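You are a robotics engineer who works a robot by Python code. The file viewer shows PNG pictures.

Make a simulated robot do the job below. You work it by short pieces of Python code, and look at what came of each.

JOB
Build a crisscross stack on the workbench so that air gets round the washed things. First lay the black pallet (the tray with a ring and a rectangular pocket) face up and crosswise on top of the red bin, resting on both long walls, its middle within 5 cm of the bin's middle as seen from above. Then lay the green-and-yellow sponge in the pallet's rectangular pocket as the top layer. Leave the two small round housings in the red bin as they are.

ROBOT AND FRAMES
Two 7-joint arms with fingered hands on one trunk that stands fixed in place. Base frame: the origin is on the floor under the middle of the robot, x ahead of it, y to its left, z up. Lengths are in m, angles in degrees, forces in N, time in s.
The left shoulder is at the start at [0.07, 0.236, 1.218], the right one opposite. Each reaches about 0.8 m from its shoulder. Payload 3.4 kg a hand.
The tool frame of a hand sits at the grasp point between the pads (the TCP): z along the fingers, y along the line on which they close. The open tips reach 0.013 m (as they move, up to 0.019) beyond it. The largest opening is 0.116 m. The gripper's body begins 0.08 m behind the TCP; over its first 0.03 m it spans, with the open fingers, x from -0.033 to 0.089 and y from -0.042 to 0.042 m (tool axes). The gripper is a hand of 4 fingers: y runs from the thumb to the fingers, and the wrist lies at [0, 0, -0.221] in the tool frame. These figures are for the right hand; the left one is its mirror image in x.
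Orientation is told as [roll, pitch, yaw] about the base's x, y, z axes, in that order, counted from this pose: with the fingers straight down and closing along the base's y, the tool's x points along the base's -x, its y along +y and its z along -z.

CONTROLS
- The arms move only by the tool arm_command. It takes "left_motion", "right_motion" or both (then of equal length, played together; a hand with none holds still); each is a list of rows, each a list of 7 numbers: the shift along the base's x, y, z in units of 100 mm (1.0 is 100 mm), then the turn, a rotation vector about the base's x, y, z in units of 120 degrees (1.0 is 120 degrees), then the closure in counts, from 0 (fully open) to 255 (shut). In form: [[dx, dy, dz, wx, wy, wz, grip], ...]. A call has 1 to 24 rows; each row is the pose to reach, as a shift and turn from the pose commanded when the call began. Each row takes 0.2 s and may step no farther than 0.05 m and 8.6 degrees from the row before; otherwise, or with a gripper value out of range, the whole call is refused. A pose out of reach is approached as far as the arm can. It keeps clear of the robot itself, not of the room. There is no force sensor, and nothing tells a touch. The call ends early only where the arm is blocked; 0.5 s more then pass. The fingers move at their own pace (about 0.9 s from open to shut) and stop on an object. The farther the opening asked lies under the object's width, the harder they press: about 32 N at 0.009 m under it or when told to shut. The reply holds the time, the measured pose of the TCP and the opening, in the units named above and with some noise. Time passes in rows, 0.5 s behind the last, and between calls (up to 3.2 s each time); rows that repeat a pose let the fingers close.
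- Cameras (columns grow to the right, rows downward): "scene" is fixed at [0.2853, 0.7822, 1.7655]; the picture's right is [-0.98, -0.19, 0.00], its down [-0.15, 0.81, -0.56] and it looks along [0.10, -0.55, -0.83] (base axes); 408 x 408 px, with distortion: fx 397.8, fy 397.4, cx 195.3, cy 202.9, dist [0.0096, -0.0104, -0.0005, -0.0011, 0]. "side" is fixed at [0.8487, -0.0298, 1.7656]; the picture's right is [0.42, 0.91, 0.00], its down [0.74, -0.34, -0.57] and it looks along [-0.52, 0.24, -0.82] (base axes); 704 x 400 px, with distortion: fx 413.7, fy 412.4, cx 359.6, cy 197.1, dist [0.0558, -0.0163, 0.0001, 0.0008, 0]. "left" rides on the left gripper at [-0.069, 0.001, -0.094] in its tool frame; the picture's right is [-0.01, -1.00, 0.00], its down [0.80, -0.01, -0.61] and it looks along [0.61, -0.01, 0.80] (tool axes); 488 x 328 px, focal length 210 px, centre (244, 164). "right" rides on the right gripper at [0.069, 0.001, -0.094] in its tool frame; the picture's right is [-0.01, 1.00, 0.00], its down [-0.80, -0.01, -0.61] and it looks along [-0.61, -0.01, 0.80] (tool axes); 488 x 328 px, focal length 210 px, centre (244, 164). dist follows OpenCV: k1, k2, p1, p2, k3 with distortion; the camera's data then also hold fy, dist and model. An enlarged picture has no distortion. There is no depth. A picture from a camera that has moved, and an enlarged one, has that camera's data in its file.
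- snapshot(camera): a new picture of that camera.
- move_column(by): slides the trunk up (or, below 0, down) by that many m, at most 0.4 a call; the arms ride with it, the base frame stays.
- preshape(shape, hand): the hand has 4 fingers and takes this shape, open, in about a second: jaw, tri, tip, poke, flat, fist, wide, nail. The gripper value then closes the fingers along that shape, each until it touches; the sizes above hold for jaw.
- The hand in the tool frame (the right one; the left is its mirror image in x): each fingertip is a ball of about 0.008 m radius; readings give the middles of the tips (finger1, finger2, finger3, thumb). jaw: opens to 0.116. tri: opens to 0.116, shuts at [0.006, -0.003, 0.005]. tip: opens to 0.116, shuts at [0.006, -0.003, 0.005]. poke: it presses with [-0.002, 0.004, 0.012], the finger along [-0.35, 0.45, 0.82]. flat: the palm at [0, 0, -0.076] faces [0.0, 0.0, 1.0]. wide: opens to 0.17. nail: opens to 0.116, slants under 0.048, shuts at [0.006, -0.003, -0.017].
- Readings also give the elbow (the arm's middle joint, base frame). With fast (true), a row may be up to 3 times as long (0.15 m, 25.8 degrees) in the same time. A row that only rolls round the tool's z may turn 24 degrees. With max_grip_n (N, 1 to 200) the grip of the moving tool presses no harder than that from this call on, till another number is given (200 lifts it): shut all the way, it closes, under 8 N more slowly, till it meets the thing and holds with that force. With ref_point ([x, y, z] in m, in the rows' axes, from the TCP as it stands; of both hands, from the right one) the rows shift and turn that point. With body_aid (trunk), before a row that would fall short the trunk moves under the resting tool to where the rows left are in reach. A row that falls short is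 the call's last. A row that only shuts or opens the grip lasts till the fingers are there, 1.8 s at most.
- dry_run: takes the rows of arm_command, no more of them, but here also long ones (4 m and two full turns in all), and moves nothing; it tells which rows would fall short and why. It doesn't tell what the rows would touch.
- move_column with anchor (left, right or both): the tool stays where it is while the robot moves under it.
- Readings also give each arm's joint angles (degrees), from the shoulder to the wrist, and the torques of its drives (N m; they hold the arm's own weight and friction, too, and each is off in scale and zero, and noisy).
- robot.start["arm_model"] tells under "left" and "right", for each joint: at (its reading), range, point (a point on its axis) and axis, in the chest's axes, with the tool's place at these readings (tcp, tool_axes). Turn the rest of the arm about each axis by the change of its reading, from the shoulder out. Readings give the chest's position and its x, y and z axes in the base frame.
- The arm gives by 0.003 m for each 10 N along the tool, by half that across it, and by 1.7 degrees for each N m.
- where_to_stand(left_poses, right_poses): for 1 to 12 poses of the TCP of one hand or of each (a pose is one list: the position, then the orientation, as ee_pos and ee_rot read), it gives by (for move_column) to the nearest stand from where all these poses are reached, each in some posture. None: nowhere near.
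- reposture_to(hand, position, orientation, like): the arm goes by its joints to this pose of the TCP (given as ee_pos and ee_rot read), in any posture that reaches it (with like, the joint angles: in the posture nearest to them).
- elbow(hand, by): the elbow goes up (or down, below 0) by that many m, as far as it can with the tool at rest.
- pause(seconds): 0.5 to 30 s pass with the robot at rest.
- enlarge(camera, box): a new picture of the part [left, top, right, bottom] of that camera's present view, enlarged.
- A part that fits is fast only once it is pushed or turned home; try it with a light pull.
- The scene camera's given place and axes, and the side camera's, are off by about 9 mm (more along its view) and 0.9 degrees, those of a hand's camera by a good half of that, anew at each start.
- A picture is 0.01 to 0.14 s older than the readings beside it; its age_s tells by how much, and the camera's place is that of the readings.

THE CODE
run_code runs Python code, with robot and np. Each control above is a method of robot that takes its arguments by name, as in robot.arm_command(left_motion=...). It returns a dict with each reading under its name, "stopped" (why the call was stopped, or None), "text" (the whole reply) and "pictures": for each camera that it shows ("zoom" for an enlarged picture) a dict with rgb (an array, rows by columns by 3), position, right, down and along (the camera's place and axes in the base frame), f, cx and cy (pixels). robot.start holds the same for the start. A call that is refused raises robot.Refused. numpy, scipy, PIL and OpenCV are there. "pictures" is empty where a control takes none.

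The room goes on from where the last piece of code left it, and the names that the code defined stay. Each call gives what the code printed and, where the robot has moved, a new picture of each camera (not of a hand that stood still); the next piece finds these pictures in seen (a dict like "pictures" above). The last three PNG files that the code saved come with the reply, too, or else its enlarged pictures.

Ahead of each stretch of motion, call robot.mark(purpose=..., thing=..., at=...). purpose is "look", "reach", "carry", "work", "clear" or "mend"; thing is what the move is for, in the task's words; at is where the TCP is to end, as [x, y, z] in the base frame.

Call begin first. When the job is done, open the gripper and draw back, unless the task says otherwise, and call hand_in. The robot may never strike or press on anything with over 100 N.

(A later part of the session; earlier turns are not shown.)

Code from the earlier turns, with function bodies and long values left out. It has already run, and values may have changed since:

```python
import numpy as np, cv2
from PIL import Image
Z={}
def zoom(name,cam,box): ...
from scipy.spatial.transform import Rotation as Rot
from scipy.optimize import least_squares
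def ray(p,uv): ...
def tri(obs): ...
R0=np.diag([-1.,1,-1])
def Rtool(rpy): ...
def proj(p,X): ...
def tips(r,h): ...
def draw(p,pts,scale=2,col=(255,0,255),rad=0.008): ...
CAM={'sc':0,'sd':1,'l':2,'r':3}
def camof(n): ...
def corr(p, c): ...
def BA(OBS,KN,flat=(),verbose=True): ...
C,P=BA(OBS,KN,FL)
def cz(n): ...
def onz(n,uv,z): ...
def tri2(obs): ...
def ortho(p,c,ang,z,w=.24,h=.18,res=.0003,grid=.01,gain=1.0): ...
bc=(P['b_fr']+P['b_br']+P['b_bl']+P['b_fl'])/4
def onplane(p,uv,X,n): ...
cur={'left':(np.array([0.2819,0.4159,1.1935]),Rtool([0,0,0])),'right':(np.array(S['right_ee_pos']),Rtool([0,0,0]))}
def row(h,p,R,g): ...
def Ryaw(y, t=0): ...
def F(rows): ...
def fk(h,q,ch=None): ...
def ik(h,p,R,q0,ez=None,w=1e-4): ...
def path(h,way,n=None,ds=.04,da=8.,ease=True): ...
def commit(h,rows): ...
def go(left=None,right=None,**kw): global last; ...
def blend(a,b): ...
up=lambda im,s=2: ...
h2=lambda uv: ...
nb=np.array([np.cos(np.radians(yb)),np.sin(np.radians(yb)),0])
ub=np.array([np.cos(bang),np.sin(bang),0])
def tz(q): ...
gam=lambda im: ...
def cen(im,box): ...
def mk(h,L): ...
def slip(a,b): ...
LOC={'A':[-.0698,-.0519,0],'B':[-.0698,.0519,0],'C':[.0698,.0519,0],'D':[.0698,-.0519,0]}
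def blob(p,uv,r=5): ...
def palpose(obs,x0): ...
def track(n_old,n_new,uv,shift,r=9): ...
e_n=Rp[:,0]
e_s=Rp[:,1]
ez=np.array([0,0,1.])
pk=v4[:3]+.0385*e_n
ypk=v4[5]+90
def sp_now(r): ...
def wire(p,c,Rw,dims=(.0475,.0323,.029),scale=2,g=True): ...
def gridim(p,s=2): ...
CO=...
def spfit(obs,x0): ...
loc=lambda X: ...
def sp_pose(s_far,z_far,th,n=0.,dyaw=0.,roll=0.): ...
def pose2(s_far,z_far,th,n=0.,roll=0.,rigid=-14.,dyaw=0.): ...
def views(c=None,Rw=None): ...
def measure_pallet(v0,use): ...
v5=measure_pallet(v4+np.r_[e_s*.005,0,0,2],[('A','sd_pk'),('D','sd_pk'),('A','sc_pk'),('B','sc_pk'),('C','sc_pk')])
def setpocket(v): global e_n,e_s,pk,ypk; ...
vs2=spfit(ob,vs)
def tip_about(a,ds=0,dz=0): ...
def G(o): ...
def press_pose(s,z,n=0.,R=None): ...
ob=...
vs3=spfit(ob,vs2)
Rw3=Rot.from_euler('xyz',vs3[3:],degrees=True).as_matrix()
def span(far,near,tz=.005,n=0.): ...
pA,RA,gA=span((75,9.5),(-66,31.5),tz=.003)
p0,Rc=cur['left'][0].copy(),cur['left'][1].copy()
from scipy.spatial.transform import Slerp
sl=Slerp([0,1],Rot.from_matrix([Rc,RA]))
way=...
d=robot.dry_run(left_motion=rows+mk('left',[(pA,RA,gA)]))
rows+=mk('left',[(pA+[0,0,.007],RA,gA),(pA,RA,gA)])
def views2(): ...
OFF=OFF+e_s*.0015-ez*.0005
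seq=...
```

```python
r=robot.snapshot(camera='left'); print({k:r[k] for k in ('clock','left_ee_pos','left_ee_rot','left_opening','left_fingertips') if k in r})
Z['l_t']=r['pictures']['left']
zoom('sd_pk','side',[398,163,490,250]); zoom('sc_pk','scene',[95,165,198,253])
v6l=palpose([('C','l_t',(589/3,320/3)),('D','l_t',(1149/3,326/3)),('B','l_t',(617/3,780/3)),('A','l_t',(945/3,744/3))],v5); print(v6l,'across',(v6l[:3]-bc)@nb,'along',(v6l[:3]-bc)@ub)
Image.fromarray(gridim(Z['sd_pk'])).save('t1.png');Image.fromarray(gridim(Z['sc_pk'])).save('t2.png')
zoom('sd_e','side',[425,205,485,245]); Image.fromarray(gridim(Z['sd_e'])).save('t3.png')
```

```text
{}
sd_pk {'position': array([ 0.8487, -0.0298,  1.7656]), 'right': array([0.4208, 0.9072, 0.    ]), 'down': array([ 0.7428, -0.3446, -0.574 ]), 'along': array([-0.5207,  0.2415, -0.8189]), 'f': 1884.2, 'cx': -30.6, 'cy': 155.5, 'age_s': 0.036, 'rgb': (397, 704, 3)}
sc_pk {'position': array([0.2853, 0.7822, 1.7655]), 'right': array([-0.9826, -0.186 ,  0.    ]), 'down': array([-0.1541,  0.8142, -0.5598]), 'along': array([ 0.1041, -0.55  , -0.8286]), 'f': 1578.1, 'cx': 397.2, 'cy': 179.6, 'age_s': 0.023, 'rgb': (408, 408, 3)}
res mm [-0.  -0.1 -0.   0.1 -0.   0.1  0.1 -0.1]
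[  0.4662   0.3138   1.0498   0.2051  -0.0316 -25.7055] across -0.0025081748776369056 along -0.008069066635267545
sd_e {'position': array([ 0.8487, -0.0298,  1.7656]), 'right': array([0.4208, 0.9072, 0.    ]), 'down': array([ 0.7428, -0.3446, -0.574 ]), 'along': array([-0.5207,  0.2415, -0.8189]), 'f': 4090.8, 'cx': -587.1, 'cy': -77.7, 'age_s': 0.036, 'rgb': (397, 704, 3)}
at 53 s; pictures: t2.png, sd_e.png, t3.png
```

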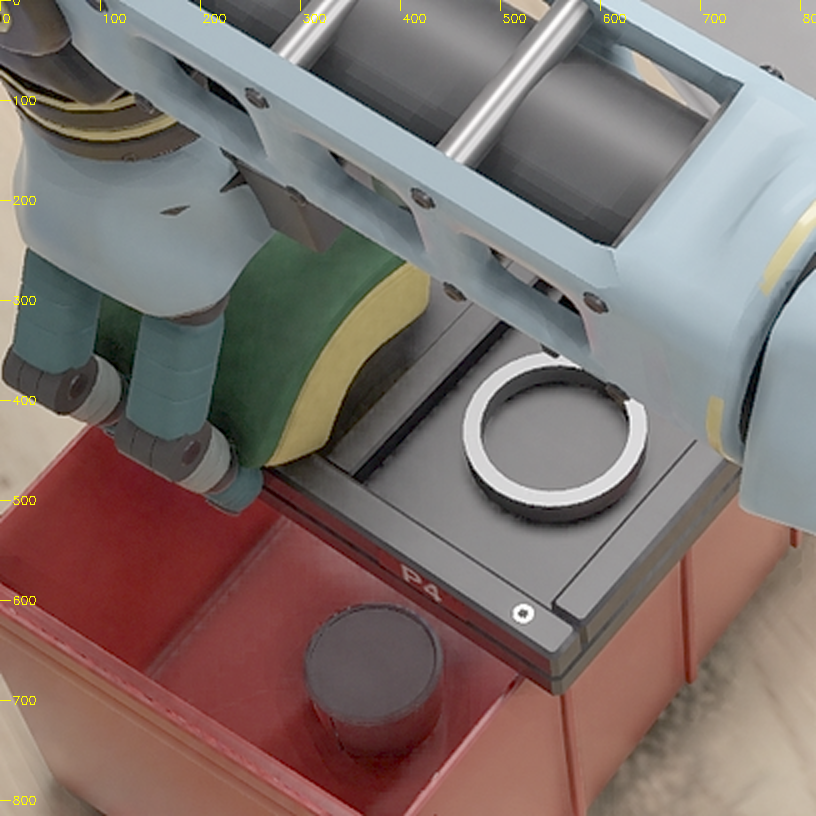

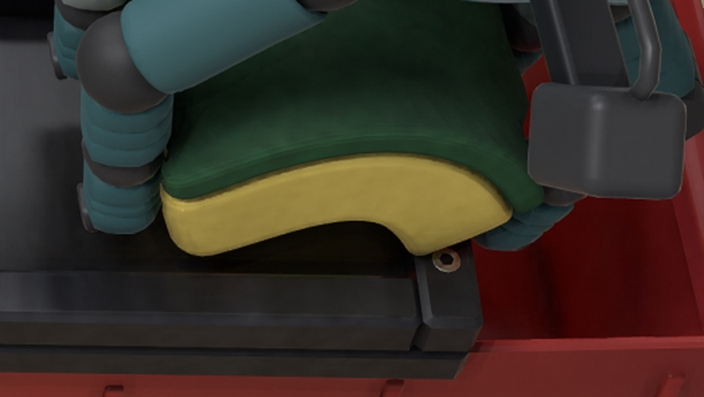

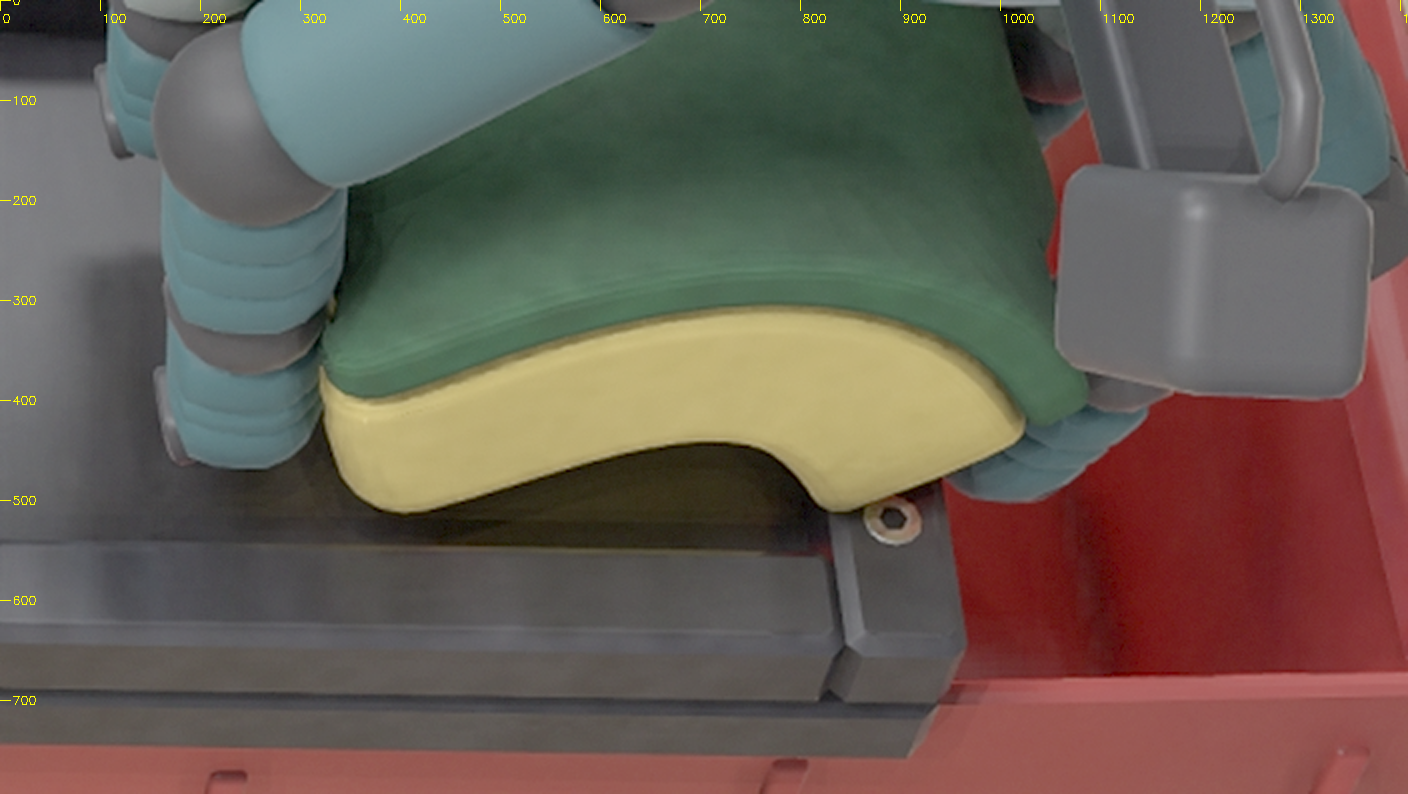

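```python
Rp=Rot.from_euler('xyz',v6l[3:],degrees=True).as_matrix()
uvA=proj(cz('sd_pk'),v6l[:3]+Rp@LOC['A'])[0]; uvA=blob(Z['sd_pk'],blob(Z['sd_pk'],uvA+.5,11)+.5,7)
v6=palpose([('A','sd_pk',uvA),('D','sd_h2',h2((309,542))),('C','sd_e',h2((892,519))),('B','sc_pk',h2((523,613)))],v6l); print(v6,'across',(v6[:3]-bc)@nb,'along',(v6[:3]-bc)@ub)
setpocket(v6)
# tie the hand camera to the pallet
def tie(n,obs,v):
    Rp=Rot.from_euler('xyz',v[3:],degrees=True).as_matrix(); p=cz(n)
    s=least_squares(lambda c:np.r_[np.concatenate([proj(corr(p,c),v[:3]+Rp@LOC[k])[0]-uv for k,uv in obs]),c[:3]/.003,c[3:]/.01],np.zeros(6),x_scale=.001)
    return corr(p,s.x)
lt=tie('l_t',[('C',(589/3,320/3)),('D',(1149/3,326/3)),('B',(617/3,780/3)),('A',(945/3,744/3))],v6)
def tri3(L):
    A=np.zeros((3,3));b=np.zeros(3);rs=[]
    for p,uv in L:
        o,d=ray(p,uv);M=np.eye(3)-np.outer(d,d);A+=M;b+=M@o;rs.append((o,M))
    X=np.linalg.solve(A,b); return loc(X),round(1000*float(np.linalg.norm(rs[0][1]@(X-rs[0][0]))),1)
def onn(p,uv,n): return loc(onplane(p,uv,pk+e_n*n/1000,e_n))
se=cz('sd_e'); sc=cz('sc_pk')
for nm,a,b in (('near foot',(400,512),(905,314)),('far foot',(835,510),(640,319)),('far seam',(1024,428),(520,365)),('near seam',(335,392),(1000,368)),('arch under',(715,443),(745,348)),('arch seam',(760,307),(745,447))):
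    print(nm,onn(se,np.array(a)/2,30),onn(lt,np.array(b)/3,30))
for nm,a in (('far foot',(325,447)),('far seam',(268,466)),('near foot',(428,305)),('arch under',(365,362)),('arch seam',(340,325))):
    print('ring side',nm,onn(sc,np.array(a)/2,-32))
print('thumb tip',onn(se,(243/2,400/2),19),'far tip',onn(se,(1020/2,432/2),19),'far tip 2',onn(sc,(236/2,487/2),-19))
Rt=Rtool(last['left_ee_rot']); pt=np.array(last['left_ee_pos']); print('tcp',loc(pt),[loc(t).tolist() for t in tips(last,'left')])
for nm,X in (('thumb',onplane(se,(243/2,400/2),pt+Rt@[-.019,0,0],Rt[:,0])),('f1',onplane(se,(1020/2,432/2),pt+Rt@[-.019,0,0],Rt[:,0])),('f2',onplane(sc,(236/2,487/2),pt+Rt@[.019,0,0],Rt[:,0]))): print(nm,Rt.T@(X-pt),loc(X))
```

```text
res mm [-0.  -0.  -0.1 -0.   0.1  0.   0.   0. ]
[  0.4655   0.3167   1.0502  -0.193    0.027  -25.7614] across -0.004237292879092092 along -0.005723171758776212
near foot [ 3.2 30.  12.3] [-6.3 30.   6.6]
far foot [46.5 30.  13.9] [43.5 30.  10.7]
far seam [61.8 30.  30.1] [61.2 30.  28.7]
near seam [-6.7 30.  35. ] [-13.4  30.   29.7]
arch under [32.1 30.  26.5] [27.3 30.  22.4]
arch seam [31.8 30.  51.7] [32.5 30.  51.6]
ring side far foot [ 42.3 -32.   11.6]
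ring side far seam [ 62.2 -32.   27.7]
ring side near foot [ -3.2 -32.   26. ]
ring side arch under [ 22.7 -32.   29.2]
ring side arch seam [ 28.6 -32.   53.7]
thumb tip [-12.1  19.   15.4] far tip [67.  19.  11.4] far tip 2 [ 64.4 -19.    7.6]
tcp [26.5  1.8 22.7] [[76.4, 18.2, 8.3], [75.6, -20.9, 7.8], [-24.0, -13.9, 23.5], [-20.7, 23.0, 24.7]]
thumb [-0.019  -0.041   0.0061] [-13.5  23.6  22.9]
f1 [-0.019   0.0413  0.0067] [67.5 18.   9.8]
f2 [0.019  0.0416 0.007 ] [ 65.1 -19.9   9.4]
at 53 s; pictures: none, as the robot has not moved
```

```python
p0,Rc=cur['left'][0].copy(),cur['left'][1].copy()
ty=Rc[:,1].copy(); ty[2]=0; ty/=np.linalg.norm(ty); tn=np.cross(ty,ez)
def rel(ds,dz,dr,o): return (p0+ty*ds+ez*dz,Rot.from_rotvec(tn*dr,degrees=True).as_matrix()@Rc,G(o))
seq=[rel(-.002,-.0005,2,.097),rel(-.005,-.0008,2.6,.102),rel(-.008,-.0008,2.8,.109),rel(-.010,-.0005,2.8,.118),rel(-.012,0,2.6,.130)]
for p,R,g in seq:
    y=.17*(1-g/255)/2+.008; print(g,[loc(p-(p0-pt)+R@[0,b*y,.005]).tolist() for b in (1,-1)])
robot.mark(purpose='mend',thing='green-and-yellow sponge',at=[float(x) for x in seq[-1][0]])
go(left=mk('left',seq)); print([loc(t).tolist() for t in tips(last,'left')])
views2()
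```

```text
110 [[79.7, -2.0, 10.7], [-31.9, 6.0, 23.7]]
102 [[79.5, -2.0, 10.7], [-37.5, 6.4, 23.1]]
92 [[79.9, -2.0, 10.6], [-43.9, 6.8, 23.2]]
78 [[82.5, -2.2, 10.4], [-50.5, 7.3, 24.0]]
60 [[86.4, -2.5, 10.1], [-58.4, 7.9, 25.4]]
clock: 54.5
left_ee_pos: [0.5083, 0.3106, 1.0582]
left_ee_rot: [-6.0, 0.0, -22.0]
left_opening: 0.1297
left_shape: wide
left_fingertips: [[-0.0191, 0.0717, 0.0006], [0.0192, 0.0728, 0.0009], [0.0187, -0.0728, 0.0009], [-0.0185, -0.0728, 0.0001]]
left_joint angles: [109.6, 57.2, -105.2, 87.0, -73.8, 91.1, -83.2]
left_joint torques: [15.89, -1.59, 7.49, -0.35, 0.11, -0.06, 0.01]
left_elbow: [0.2346, 0.4525, 1.2653]
right_ee_pos: [0.4276, -0.163, 1.2299]
right_ee_rot: [-0.1, 0.2, -0.1]
right_opening: 0.1161
right_shape: jaw
right_fingertips: [[0.0192, 0.0657, 0.0052], [-0.0186, 0.0665, 0.0052], [-0.0188, -0.066, 0.0052], [0.0185, -0.0662, 0.0049]]
right_joint angles: [124.3, 40.8, -90.5, 94.9, 118.7, -108.9, -31.0]
right_joint torques: [9.17, -1.54, 5.76, -2.08, -0.05, -0.07, -0.02]
right_elbow: [0.2575, -0.396, 1.3408]
left joints allow a turn about the tool's z of: [90.0, -260.0]
trunk travel left (down, up): [-0.72, 0.22]
chest position: [0.0032, 0.0005, 1.2149]
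chest axes: [[1.0, 0.0, -0.0028], [0.0, 1.0, -0.0005], [0.0028, 0.0005, 1.0]]
stopped None aim [0.5102 0.3122 1.0565] [ -6.022    0.     -21.6671]
[[85.5, 17.1, 14.7], [84.0, -21.2, 14.3], [-60.4, -11.2, 29.5], [-57.9, 25.9, 30.3]]
sd_h2 {'position': array([ 0.8487, -0.0298,  1.7656]), 'right': array([0.4208, 0.9072, 0.    ]), 'down': array([ 0.7428, -0.3446, -0.574 ]), 'along': array([-0.5207,  0.2415, -0.8189]), 'f': 2642.9, 'cx': -178.3, 'cy': 58.4, 'age_s': 0.038, 'rgb': (397, 704, 3)}
sc_h2 {'position': array([0.2853, 0.7822, 1.7655]), 'right': array([-0.9826, -0.186 ,  0.    ]), 'down': array([-0.1541,  0.8142, -0.5598]), 'along': array([ 0.1041, -0.55  , -0.8286]), 'f': 2028.0, 'cx': 526.4, 'cy': 244.1, 'age_s': 0.025, 'rgb': (408, 408, 3)}
at 54 s; pictures: scene, left, side, t1.png, t2.png, t3.png
```

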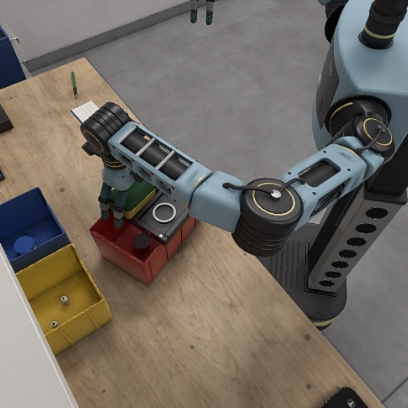

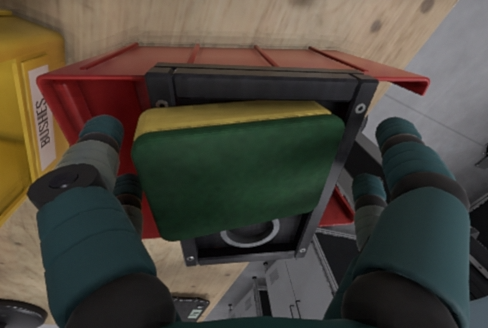

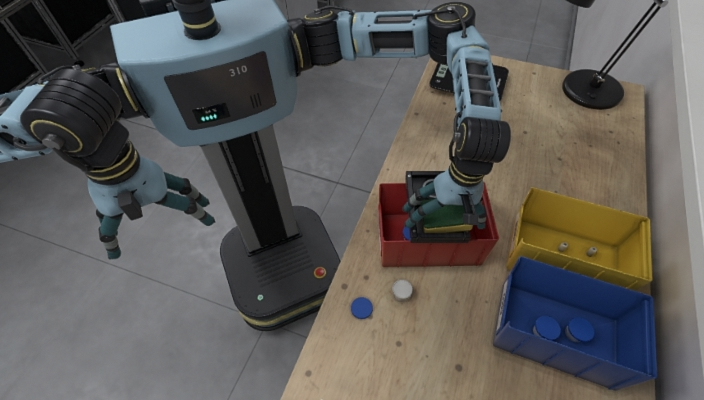

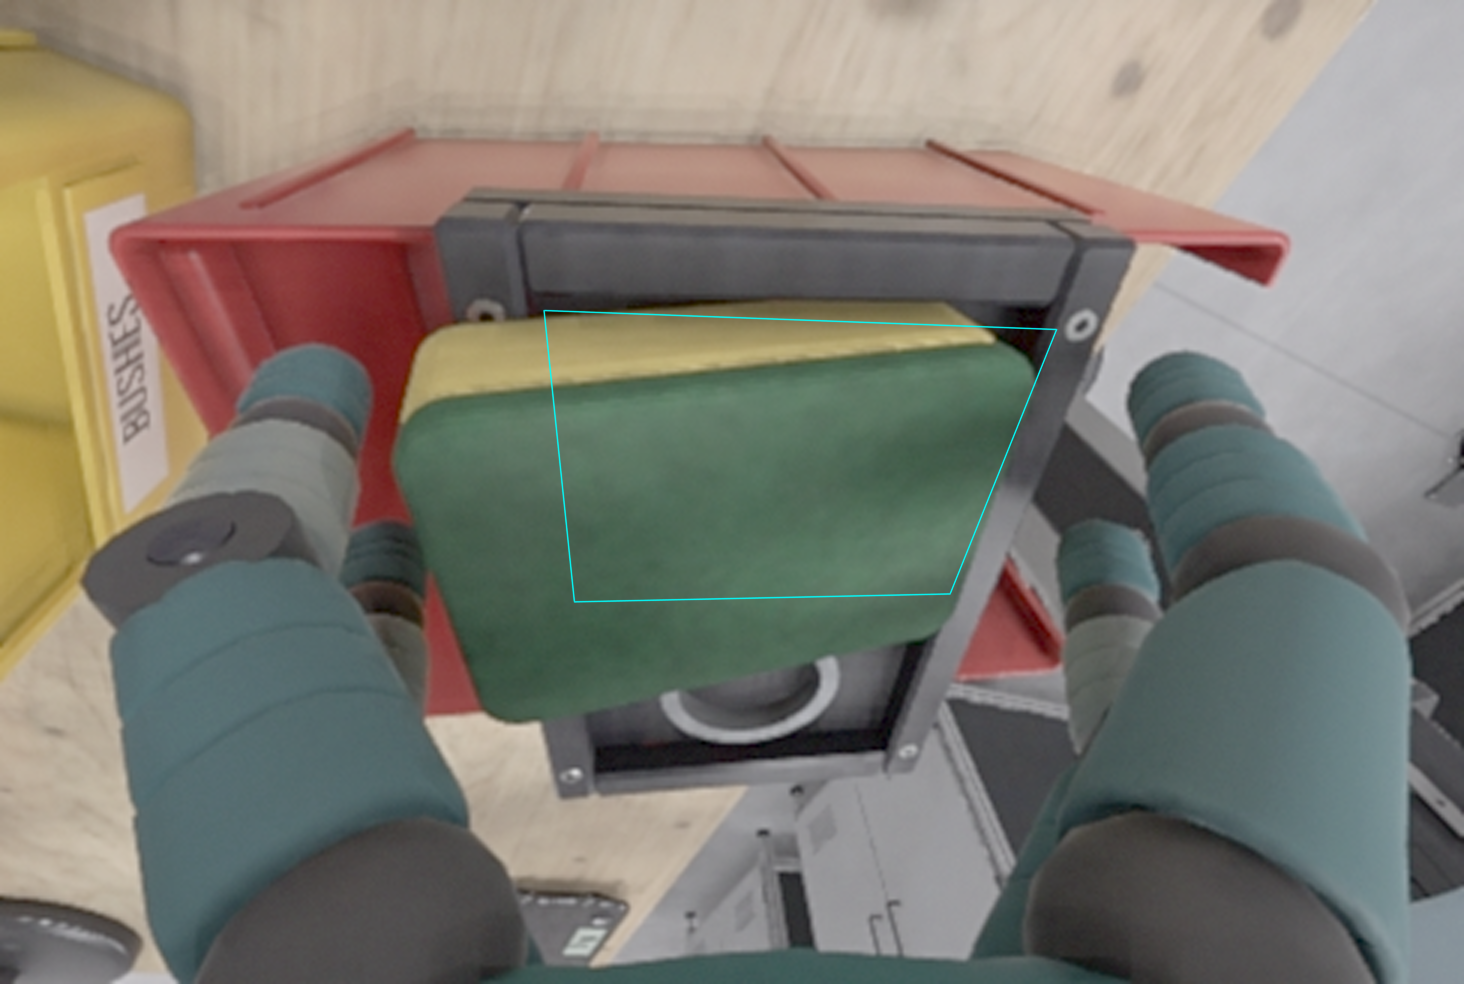

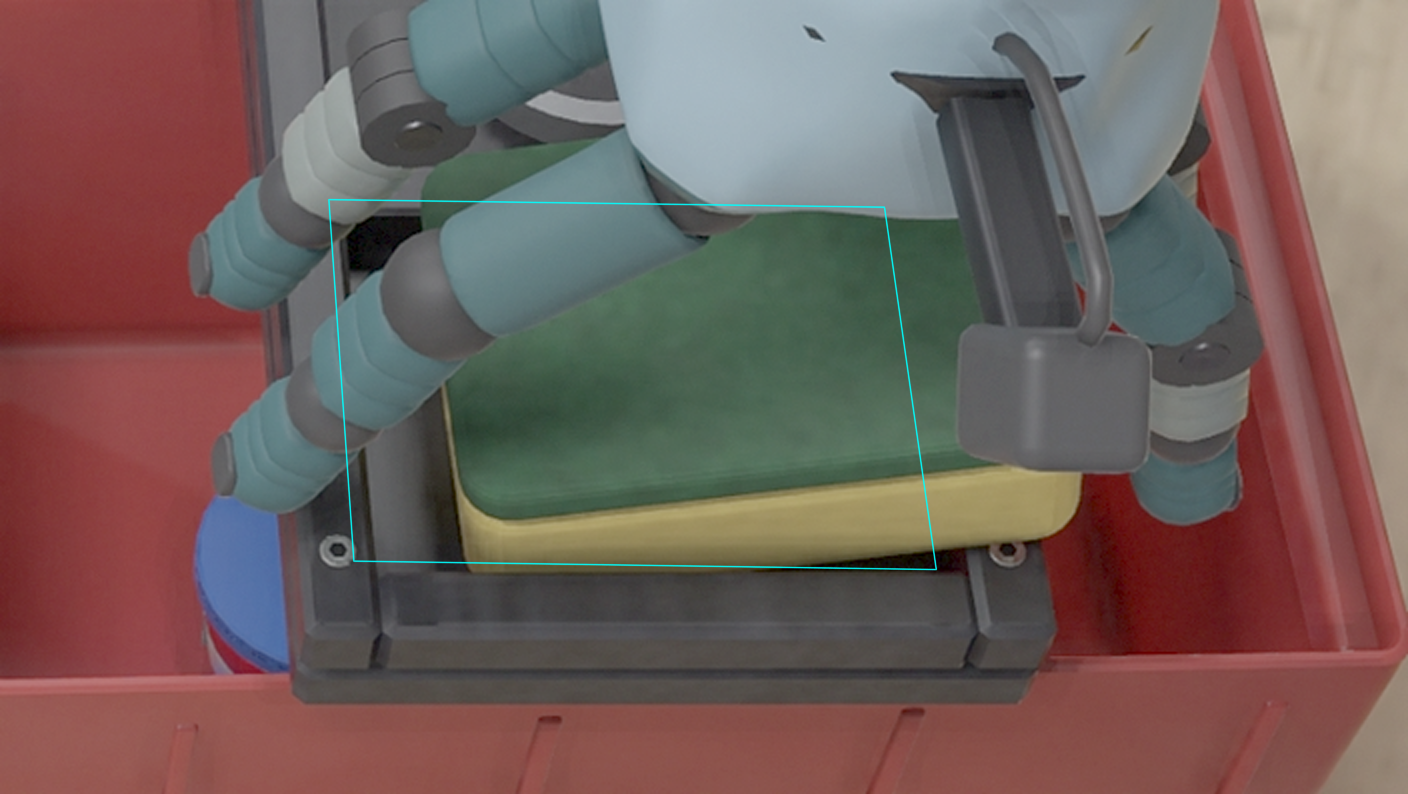

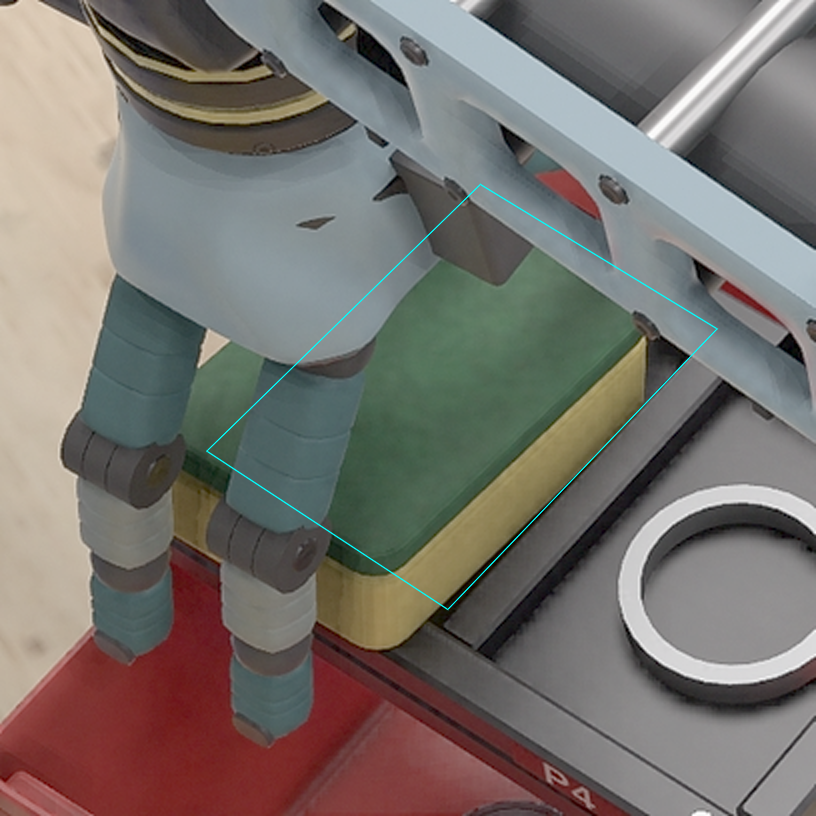

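```python
zoom('sd_pk','side',[398,163,490,250]); zoom('sc_pk','scene',[95,165,198,253])
obl=[('D',(1081/3,324/3)),('B',(572/3,775/3)),('A',(907/3,750/3)),('C',(485/3,317/3))]
v7l=palpose([(k,'l_t',uv) for k,uv in obl],v6); print(v7l,'across',(v7l[:3]-bc)@nb,'along',(v7l[:3]-bc)@ub)
ob=[('D','sd_h2',h2((337,550))),('C','sd_h2',h2((1007,551)))]
Rp=Rot.from_euler('xyz',v7l[3:],degrees=True).as_matrix()
for k,n in (('A','sd_pk'),('B','sc_pk')):
    uv=proj(cz(n),v7l[:3]+Rp@LOC[k])[0]; ob.append((k,n,blob(Z[n],blob(Z[n],uv+.5,11)+.5,7)))
v7=palpose(ob,v7l); print(v7,'across',(v7[:3]-bc)@nb,'along',(v7[:3]-bc)@ub)
setpocket(v7)
def overhang(v):
    R=Rot.from_euler('z',v[5],degrees=True).as_matrix()
    return [round(1000*(abs((v[:3]+R@[a*.084,b*.0568,0]-bc)@nb)-.0745),1) for a in (1,-1) for b in (1,-1)]
print('corners beyond the outer face of the walls, mm',overhang(v7))
lt=tie('l_t',obl,v7); Z['x_t']=lt; CAM['x']=4; C=np.vstack([C[:4],np.zeros(6)])
ob=[('FRt','x_t',(403,432),3),('NRt','x_t',(1025,360),3),('FLt','x_t',(503,718),3),('NLt','x_t',(945,630),3),('FRb','x_t',(428,335),3),
    ('NRt','sd_h2',(480,485),2),('NLt','sd_h2',(435,165),2),('FRb','sd_h2',(1068,525),2),
    ('FLt','sc_h2',(368,555),2),('FLb','sc_h2',(370,648),2),('NLt','sc_h2',(640,312),2)]
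vs4=spfit(ob,np.r_[pk+e_s*.017+ez*.009,0,-11,ypk]); print(vs4,vs4[5]-ypk)
Rw4=Rot.from_euler('xyz',vs4[3:],degrees=True).as_matrix()
for k in CO: print(k,loc(vs4[:3]+Rw4@CO[k]))
print([loc(t).tolist() for t in tips(last,'left')])
Image.fromarray(wire(cz('x_t'),vs4[:3],Rw4)).save('t1.png');Image.fromarray(wire(cz('sd_h2'),vs4[:3],Rw4)).save('t2.png');Image.fromarray(wire(cz('sc_pk'),vs4[:3],Rw4)).save('t3.png')
```

```text
sd_pk {'position': array([ 0.8487, -0.0298,  1.7656]), 'right': array([0.4208, 0.9072, 0.    ]), 'down': array([ 0.7428, -0.3446, -0.574 ]), 'along': array([-0.5207,  0.2415, -0.8189]), 'f': 1884.2, 'cx': -30.6, 'cy': 155.5, 'age_s': 0.038, 'rgb': (397, 704, 3)}
sc_pk {'position': array([0.2853, 0.7822, 1.7655]), 'right': array([-0.9826, -0.186 ,  0.    ]), 'down': array([-0.1541,  0.8142, -0.5598]), 'along': array([ 0.1041, -0.55  , -0.8286]), 'f': 1578.1, 'cx': 397.2, 'cy': 179.6, 'age_s': 0.025, 'rgb': (408, 408, 3)}
res mm [-0.   0.  -0.4 -0.1  0.4 -0.1  0.1  0.1]
[  0.4679   0.3161   1.0496   0.3989  -0.0637 -24.4556] across -0.001811127866379208 along -0.005261424038944299
res mm [ 0.1  0.  -0.1 -0.   0.   0.  -0.  -0. ]
[  0.4672   0.3193   1.05    -0.2896   0.0547 -24.7108] across -0.0037229029586303263 along -0.0026290093418244623
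corners beyond the outer face of the walls, mm [np.float64(7.1), np.float64(4.4), np.float64(11.8), np.float64(14.6)]
res mm [[-1.2, -1.1], [1.1, 1.0], [-2.4, 0.2], [-1.2, -0.8], [-1.3, 0.5], [-1.9, 1.5], [-1.0, 0.2], [0.0, 0.1], [0.9, 0.7], [1.3, -0.5], [1.9, -1.0]]
[ 0.509   0.3172  1.0467  0.3881 -9.6686 66.0359] 0.7467469015150385
FRt [55.9 30.3 46.8]
FLt [ 55.1 -30.3  47.2]
NRt [-33.6  31.5  31.6]
NLt [-34.4 -29.1  32. ]
FRb [60.5 30.  19.7]
FLb [ 59.7 -30.5  20.1]
NRb [-29.   31.2   4.4]
NLb [-29.8 -29.4   4.8]
[[81.4, 18.2, 14.7], [80.6, -20.1, 14.3], [-64.0, -12.8, 29.5], [-62.2, 24.4, 30.3]]
at 54 s; pictures: t1.png, t2.png, t3.png
```

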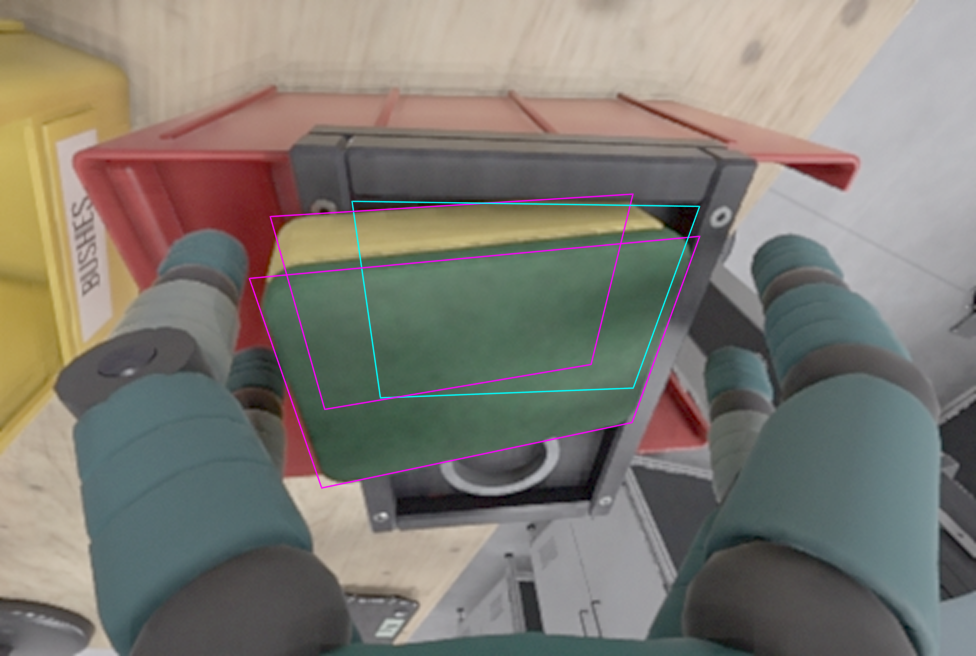

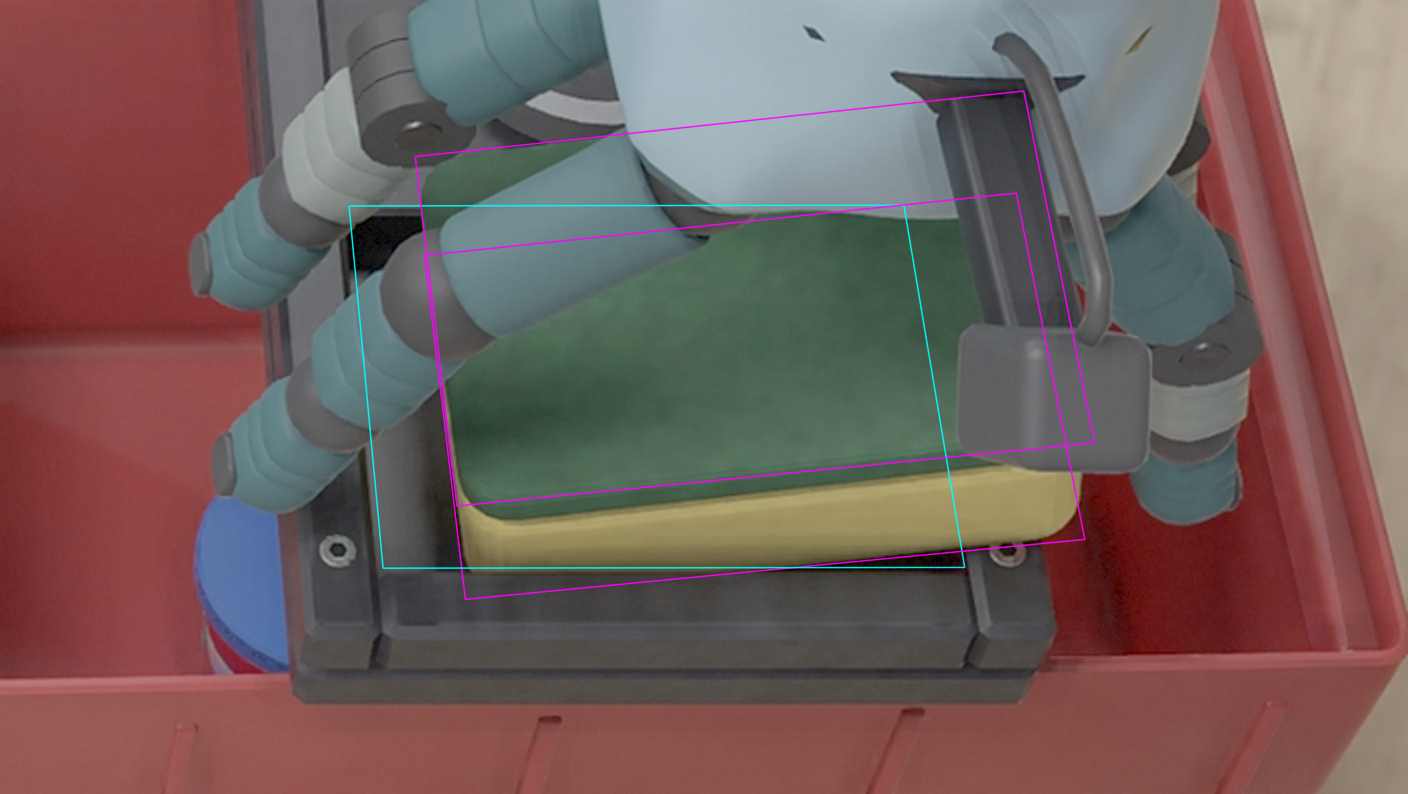

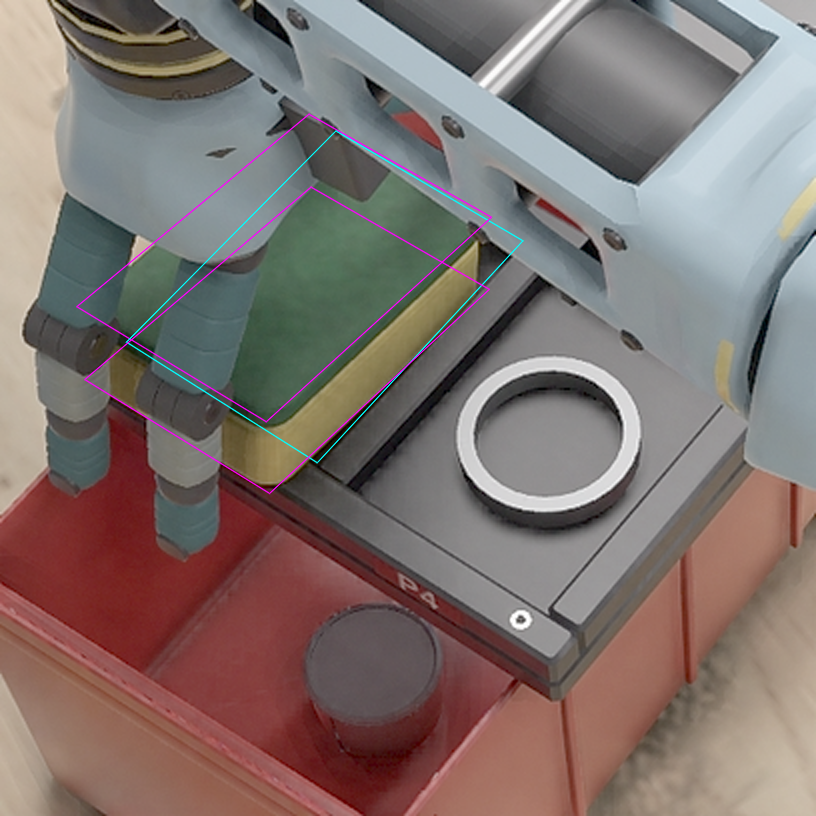

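```python
OFF=np.array([.0017,.0014,-.0017])
def span2(far,near,n=0.):
    o=np.hypot(far[0]-near[0],far[1]-near[1])/1000-.016
    return span(far,near,tz=.005-max(0,o-.116)*.31,n=n)
seq=[span2((79,25),(-67,25),n=1.5),span2((74,31),(-72,15.5),n=.5),span2((66,32),(-73,10.5)),span2((60,31),(-71,10)),span2((55,30),(-67,10)),span2((49.5,29.2),(-65,10))]
print([(p.round(4),Rot.from_matrix(R@R0.T).as_euler('xyz',degrees=True).round(1),g) for p,R,g in seq])
rows=mk('left',seq)
d=robot.dry_run(left_motion=rows); print(d['text'])
robot.mark(purpose='mend',thing='green-and-yellow sponge',at=[float(x) for x in seq[-1][0]])
if 'every row is in reach' in d['text']:
    go(left=rows,max_grip_n=3); print([loc(t).tolist() for t in tips(last,'left')])
    views2()
```

```text
[(array([0.5078, 0.3094, 1.0594]), array([  0. ,   0. , -24.7]), 60), (array([0.5047, 0.3053, 1.0574]), array([  6.1,   0. , -24.7]), 59), (array([0.5023, 0.3011, 1.0572]), array([  8.8,   0. , -24.7]), 68), (array([0.5013, 0.2989, 1.0589]), array([  9.1,  -0. , -24.7]), 80), (array([0.501 , 0.2984, 1.0586]), array([  9.3,   0. , -24.7]), 94), (array([0.5003, 0.2968, 1.0582]), array([  9.5,   0. , -24.7]), 105)]
every row is in reach
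left fingertips at the last pose, as now bent (base frame): [[0.546, 0.352, 1.07], [0.512, 0.369, 1.071], [0.451, 0.238, 1.047], [0.486, 0.222, 1.047]]
clock: 56.8
left_ee_pos: [0.4984, 0.2945, 1.0603]
left_ee_rot: [9.2, 0.1, -24.7]
left_opening: 0.102
left_shape: wide
left_fingertips: [[-0.0183, 0.0576, 0.0056], [0.0188, 0.0583, 0.006], [0.019, -0.0573, 0.0056], [-0.0188, -0.0572, 0.005]]
left_joint angles: [112.9, 55.4, -107.4, 99.8, -86.0, 92.3, -72.5]
left_joint torques: [15.18, -0.75, 6.85, -0.57, -0.28, 0.07, -0.07]
left_elbow: [0.2334, 0.4459, 1.2752]
right_ee_pos: [0.4275, -0.1635, 1.2298]
right_ee_rot: [-0.1, 0.2, -0.1]
right_opening: 0.1161
right_shape: jaw
right_fingertips: [[0.0192, 0.0657, 0.0052], [-0.0186, 0.0665, 0.0052], [-0.0188, -0.066, 0.0052], [0.0185, -0.0662, 0.0049]]
right_joint angles: [124.3, 40.8, -90.5, 94.9, 118.7, -108.9, -31.0]
right_joint torques: [9.27, -2.15, 5.81, -2.05, -0.04, -0.07, -0.03]
right_elbow: [0.2575, -0.396, 1.3408]
left joints allow a turn about the tool's z of: [100.0, -240.0]
trunk travel left (down, up): [-0.72, 0.22]
chest position: [0.0031, 0.0001, 1.2149]
chest axes: [[1.0, -0.0001, -0.0027], [0.0001, 1.0, -0.0001], [0.0027, 0.0001, 1.0]]
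stopped None aim [0.5003 0.2968 1.0582] [  9.5191   0.     -24.7108]
[[48.3, 18.5, 28.5], [49.0, -18.6, 28.3], [-65.2, -18.8, 10.2], [-65.1, 19.0, 10.8]]
sd_h2 {'position': array([ 0.8487, -0.0298,  1.7656]), 'right': array([0.4208, 0.9072, 0.    ]), 'down': array([ 0.7428, -0.3446, -0.574 ]), 'along': array([-0.5207,  0.2415, -0.8189]), 'f': 2642.9, 'cx': -178.3, 'cy': 58.4, 'age_s': 0.028, 'rgb': (397, 704, 3)}
sc_h2 {'position': array([0.2853, 0.7822, 1.7655]), 'right': array([-0.9826, -0.186 ,  0.    ]), 'down': array([-0.1541,  0.8142, -0.5598]), 'along': array([ 0.1041, -0.55  , -0.8286]), 'f': 2028.0, 'cx': 526.4, 'cy': 244.1, 'age_s': 0.048, 'rgb': (408, 408, 3)}
at 57 s; pictures: scene, left, side, t1.png, t2.png, t3.png
```

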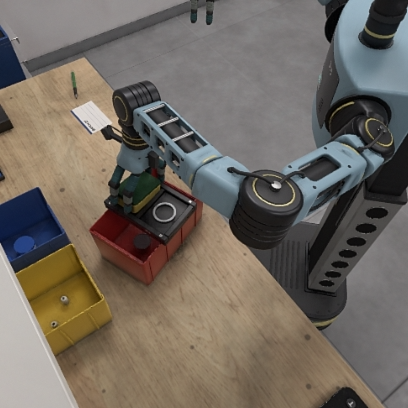

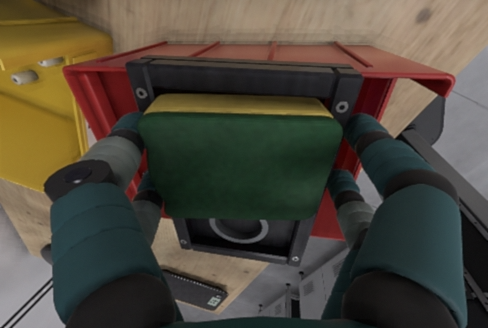

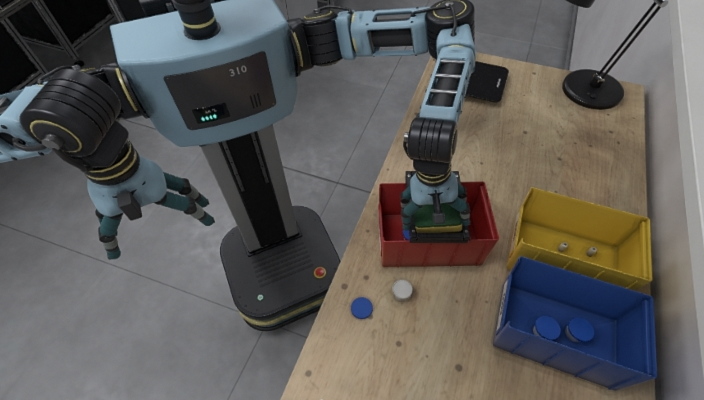

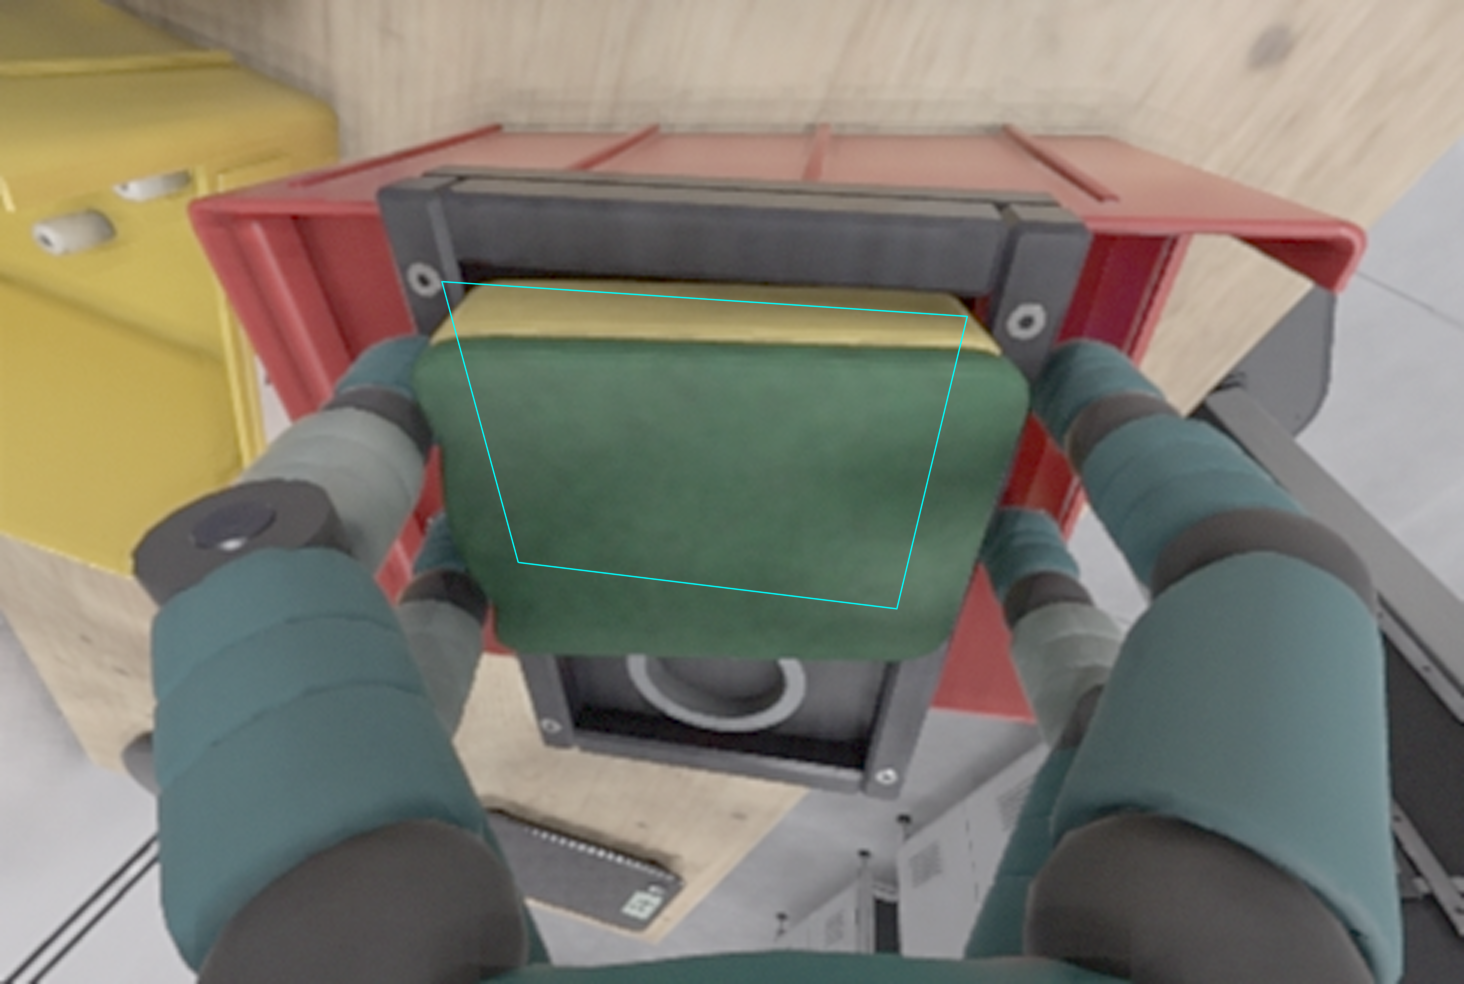

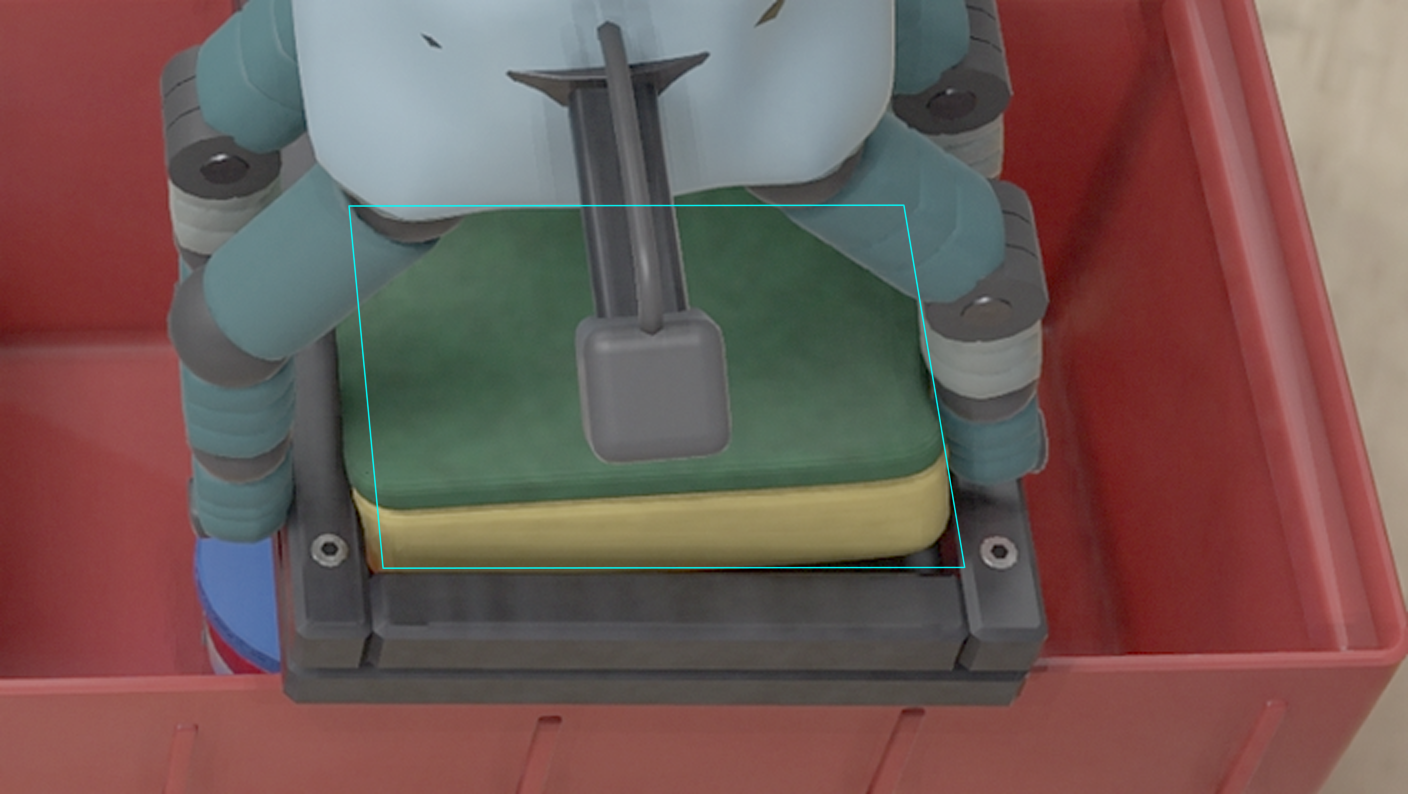

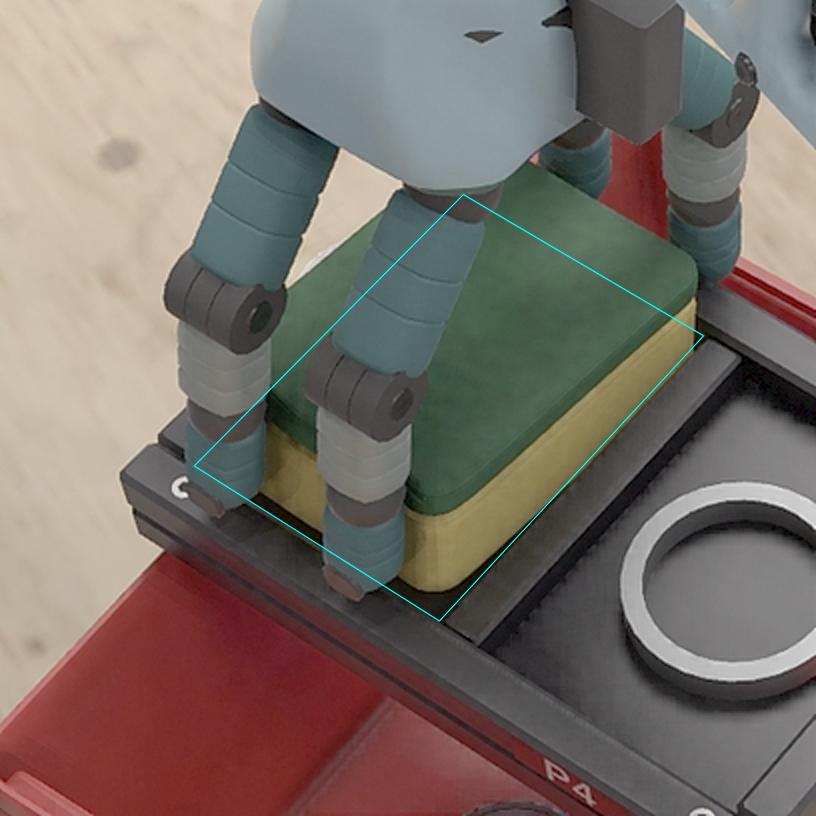

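```python
zoom('sd_e','side',[440,205,480,240]); zoom('sc_e','scene',[100,185,150,235])
ob=[('D','sd_h2',h2((329,549))),('C','sd_h2',h2((998,551)))]
zoom('sd_pk','side',[398,163,490,250]); zoom('sc_pk','scene',[95,165,198,253])
Rp=Rot.from_euler('xyz',v7[3:],degrees=True).as_matrix()
for k,n in (('A','sc_pk'),('B','sc_pk')):
    uv=proj(cz(n),v7[:3]+Rp@LOC[k])[0]; ob.append((k,n,blob(Z[n],blob(Z[n],uv+.5,11)+.5,7)))
v8=palpose(ob,v7); print(v8,'across',(v8[:3]-bc)@nb,'along',(v8[:3]-bc)@ub,overhang(v8))
setpocket(v8)
sc=cz('sc_h2'); sd=cz('sd_h2')
def ons(p,uv,s): return loc(onplane(p,uv,pk+e_s*s/1000,e_s))
def onzz(p,uv,z): return loc(onplane(p,uv,pk+ez*z/1000,ez))
for z in (12,14,16,18): print(z,'scene edge',onzz(sc,h2((300,525)),z),onzz(sc,h2((405,583)),z),'side edge',onzz(sd,h2((948,512)),z))
print([loc(t).tolist() for t in tips(last,'left')])
Image.fromarray(wire(cz('sd_e'),None,None)).save('t1.png');Image.fromarray(wire(cz('sc_e'),None,None,scale=3)).save('t2.png');Image.fromarray(wire(cz('sc_pk'),None,None)).save('t3.png')
```

```text
sd_e {'position': array([ 0.8487, -0.0298,  1.7656]), 'right': array([0.4208, 0.9072, 0.    ]), 'down': array([ 0.7428, -0.3446, -0.574 ]), 'along': array([-0.5207,  0.2415, -0.8189]), 'f': 4682.0, 'cx': -779.3, 'cy': -88.9, 'age_s': 0.028, 'rgb': (397, 704, 3)}
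sc_e {'position': array([0.2853, 0.7822, 1.7655]), 'right': array([-0.9826, -0.186 ,  0.    ]), 'down': array([-0.1541,  0.8142, -0.5598]), 'along': array([ 0.1041, -0.55  , -0.8286]), 'f': 3246.2, 'cx': 777.2, 'cy': 145.7, 'age_s': 0.048, 'rgb': (408, 408, 3)}
sd_pk {'position': array([ 0.8487, -0.0298,  1.7656]), 'right': array([0.4208, 0.9072, 0.    ]), 'down': array([ 0.7428, -0.3446, -0.574 ]), 'along': array([-0.5207,  0.2415, -0.8189]), 'f': 1884.2, 'cx': -30.6, 'cy': 155.5, 'age_s': 0.028, 'rgb': (397, 704, 3)}
sc_pk {'position': array([0.2853, 0.7822, 1.7655]), 'right': array([-0.9826, -0.186 ,  0.    ]), 'down': array([-0.1541,  0.8142, -0.5598]), 'along': array([ 0.1041, -0.55  , -0.8286]), 'f': 1578.1, 'cx': 397.2, 'cy': 179.6, 'age_s': 0.048, 'rgb': (408, 408, 3)}
res mm [-0.1  0.   0.1  0.   0.  -0.  -0.   0. ]
[  0.4671   0.3179   1.0498  -0.2061  -0.8406 -24.881 ] across -0.0032869853645784643 along -0.003934707533710453 [np.float64(7.7), np.float64(4.6), np.float64(11.2), np.float64(14.3)]
12 scene edge [44.1  5.9 12. ] [ 42.4 -21.8  12. ] side edge [46.  22.3 12. ]
14 scene edge [44.9  4.8 14. ] [ 43.3 -22.8  14. ] side edge [45.4 23.5 14. ]
16 scene edge [45.8  3.7 16. ] [ 44.1 -23.8  16. ] side edge [44.8 24.7 16. ]
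18 scene edge [46.6  2.6 18. ] [ 44.9 -24.9  18. ] side edge [44.3 25.9 18. ]
[[49.7, 17.9, 28.5], [50.4, -19.2, 28.3], [-63.8, -19.1, 10.2], [-63.7, 18.7, 10.8]]
at 57 s; pictures: t1.png, t2.png, t3.png
```

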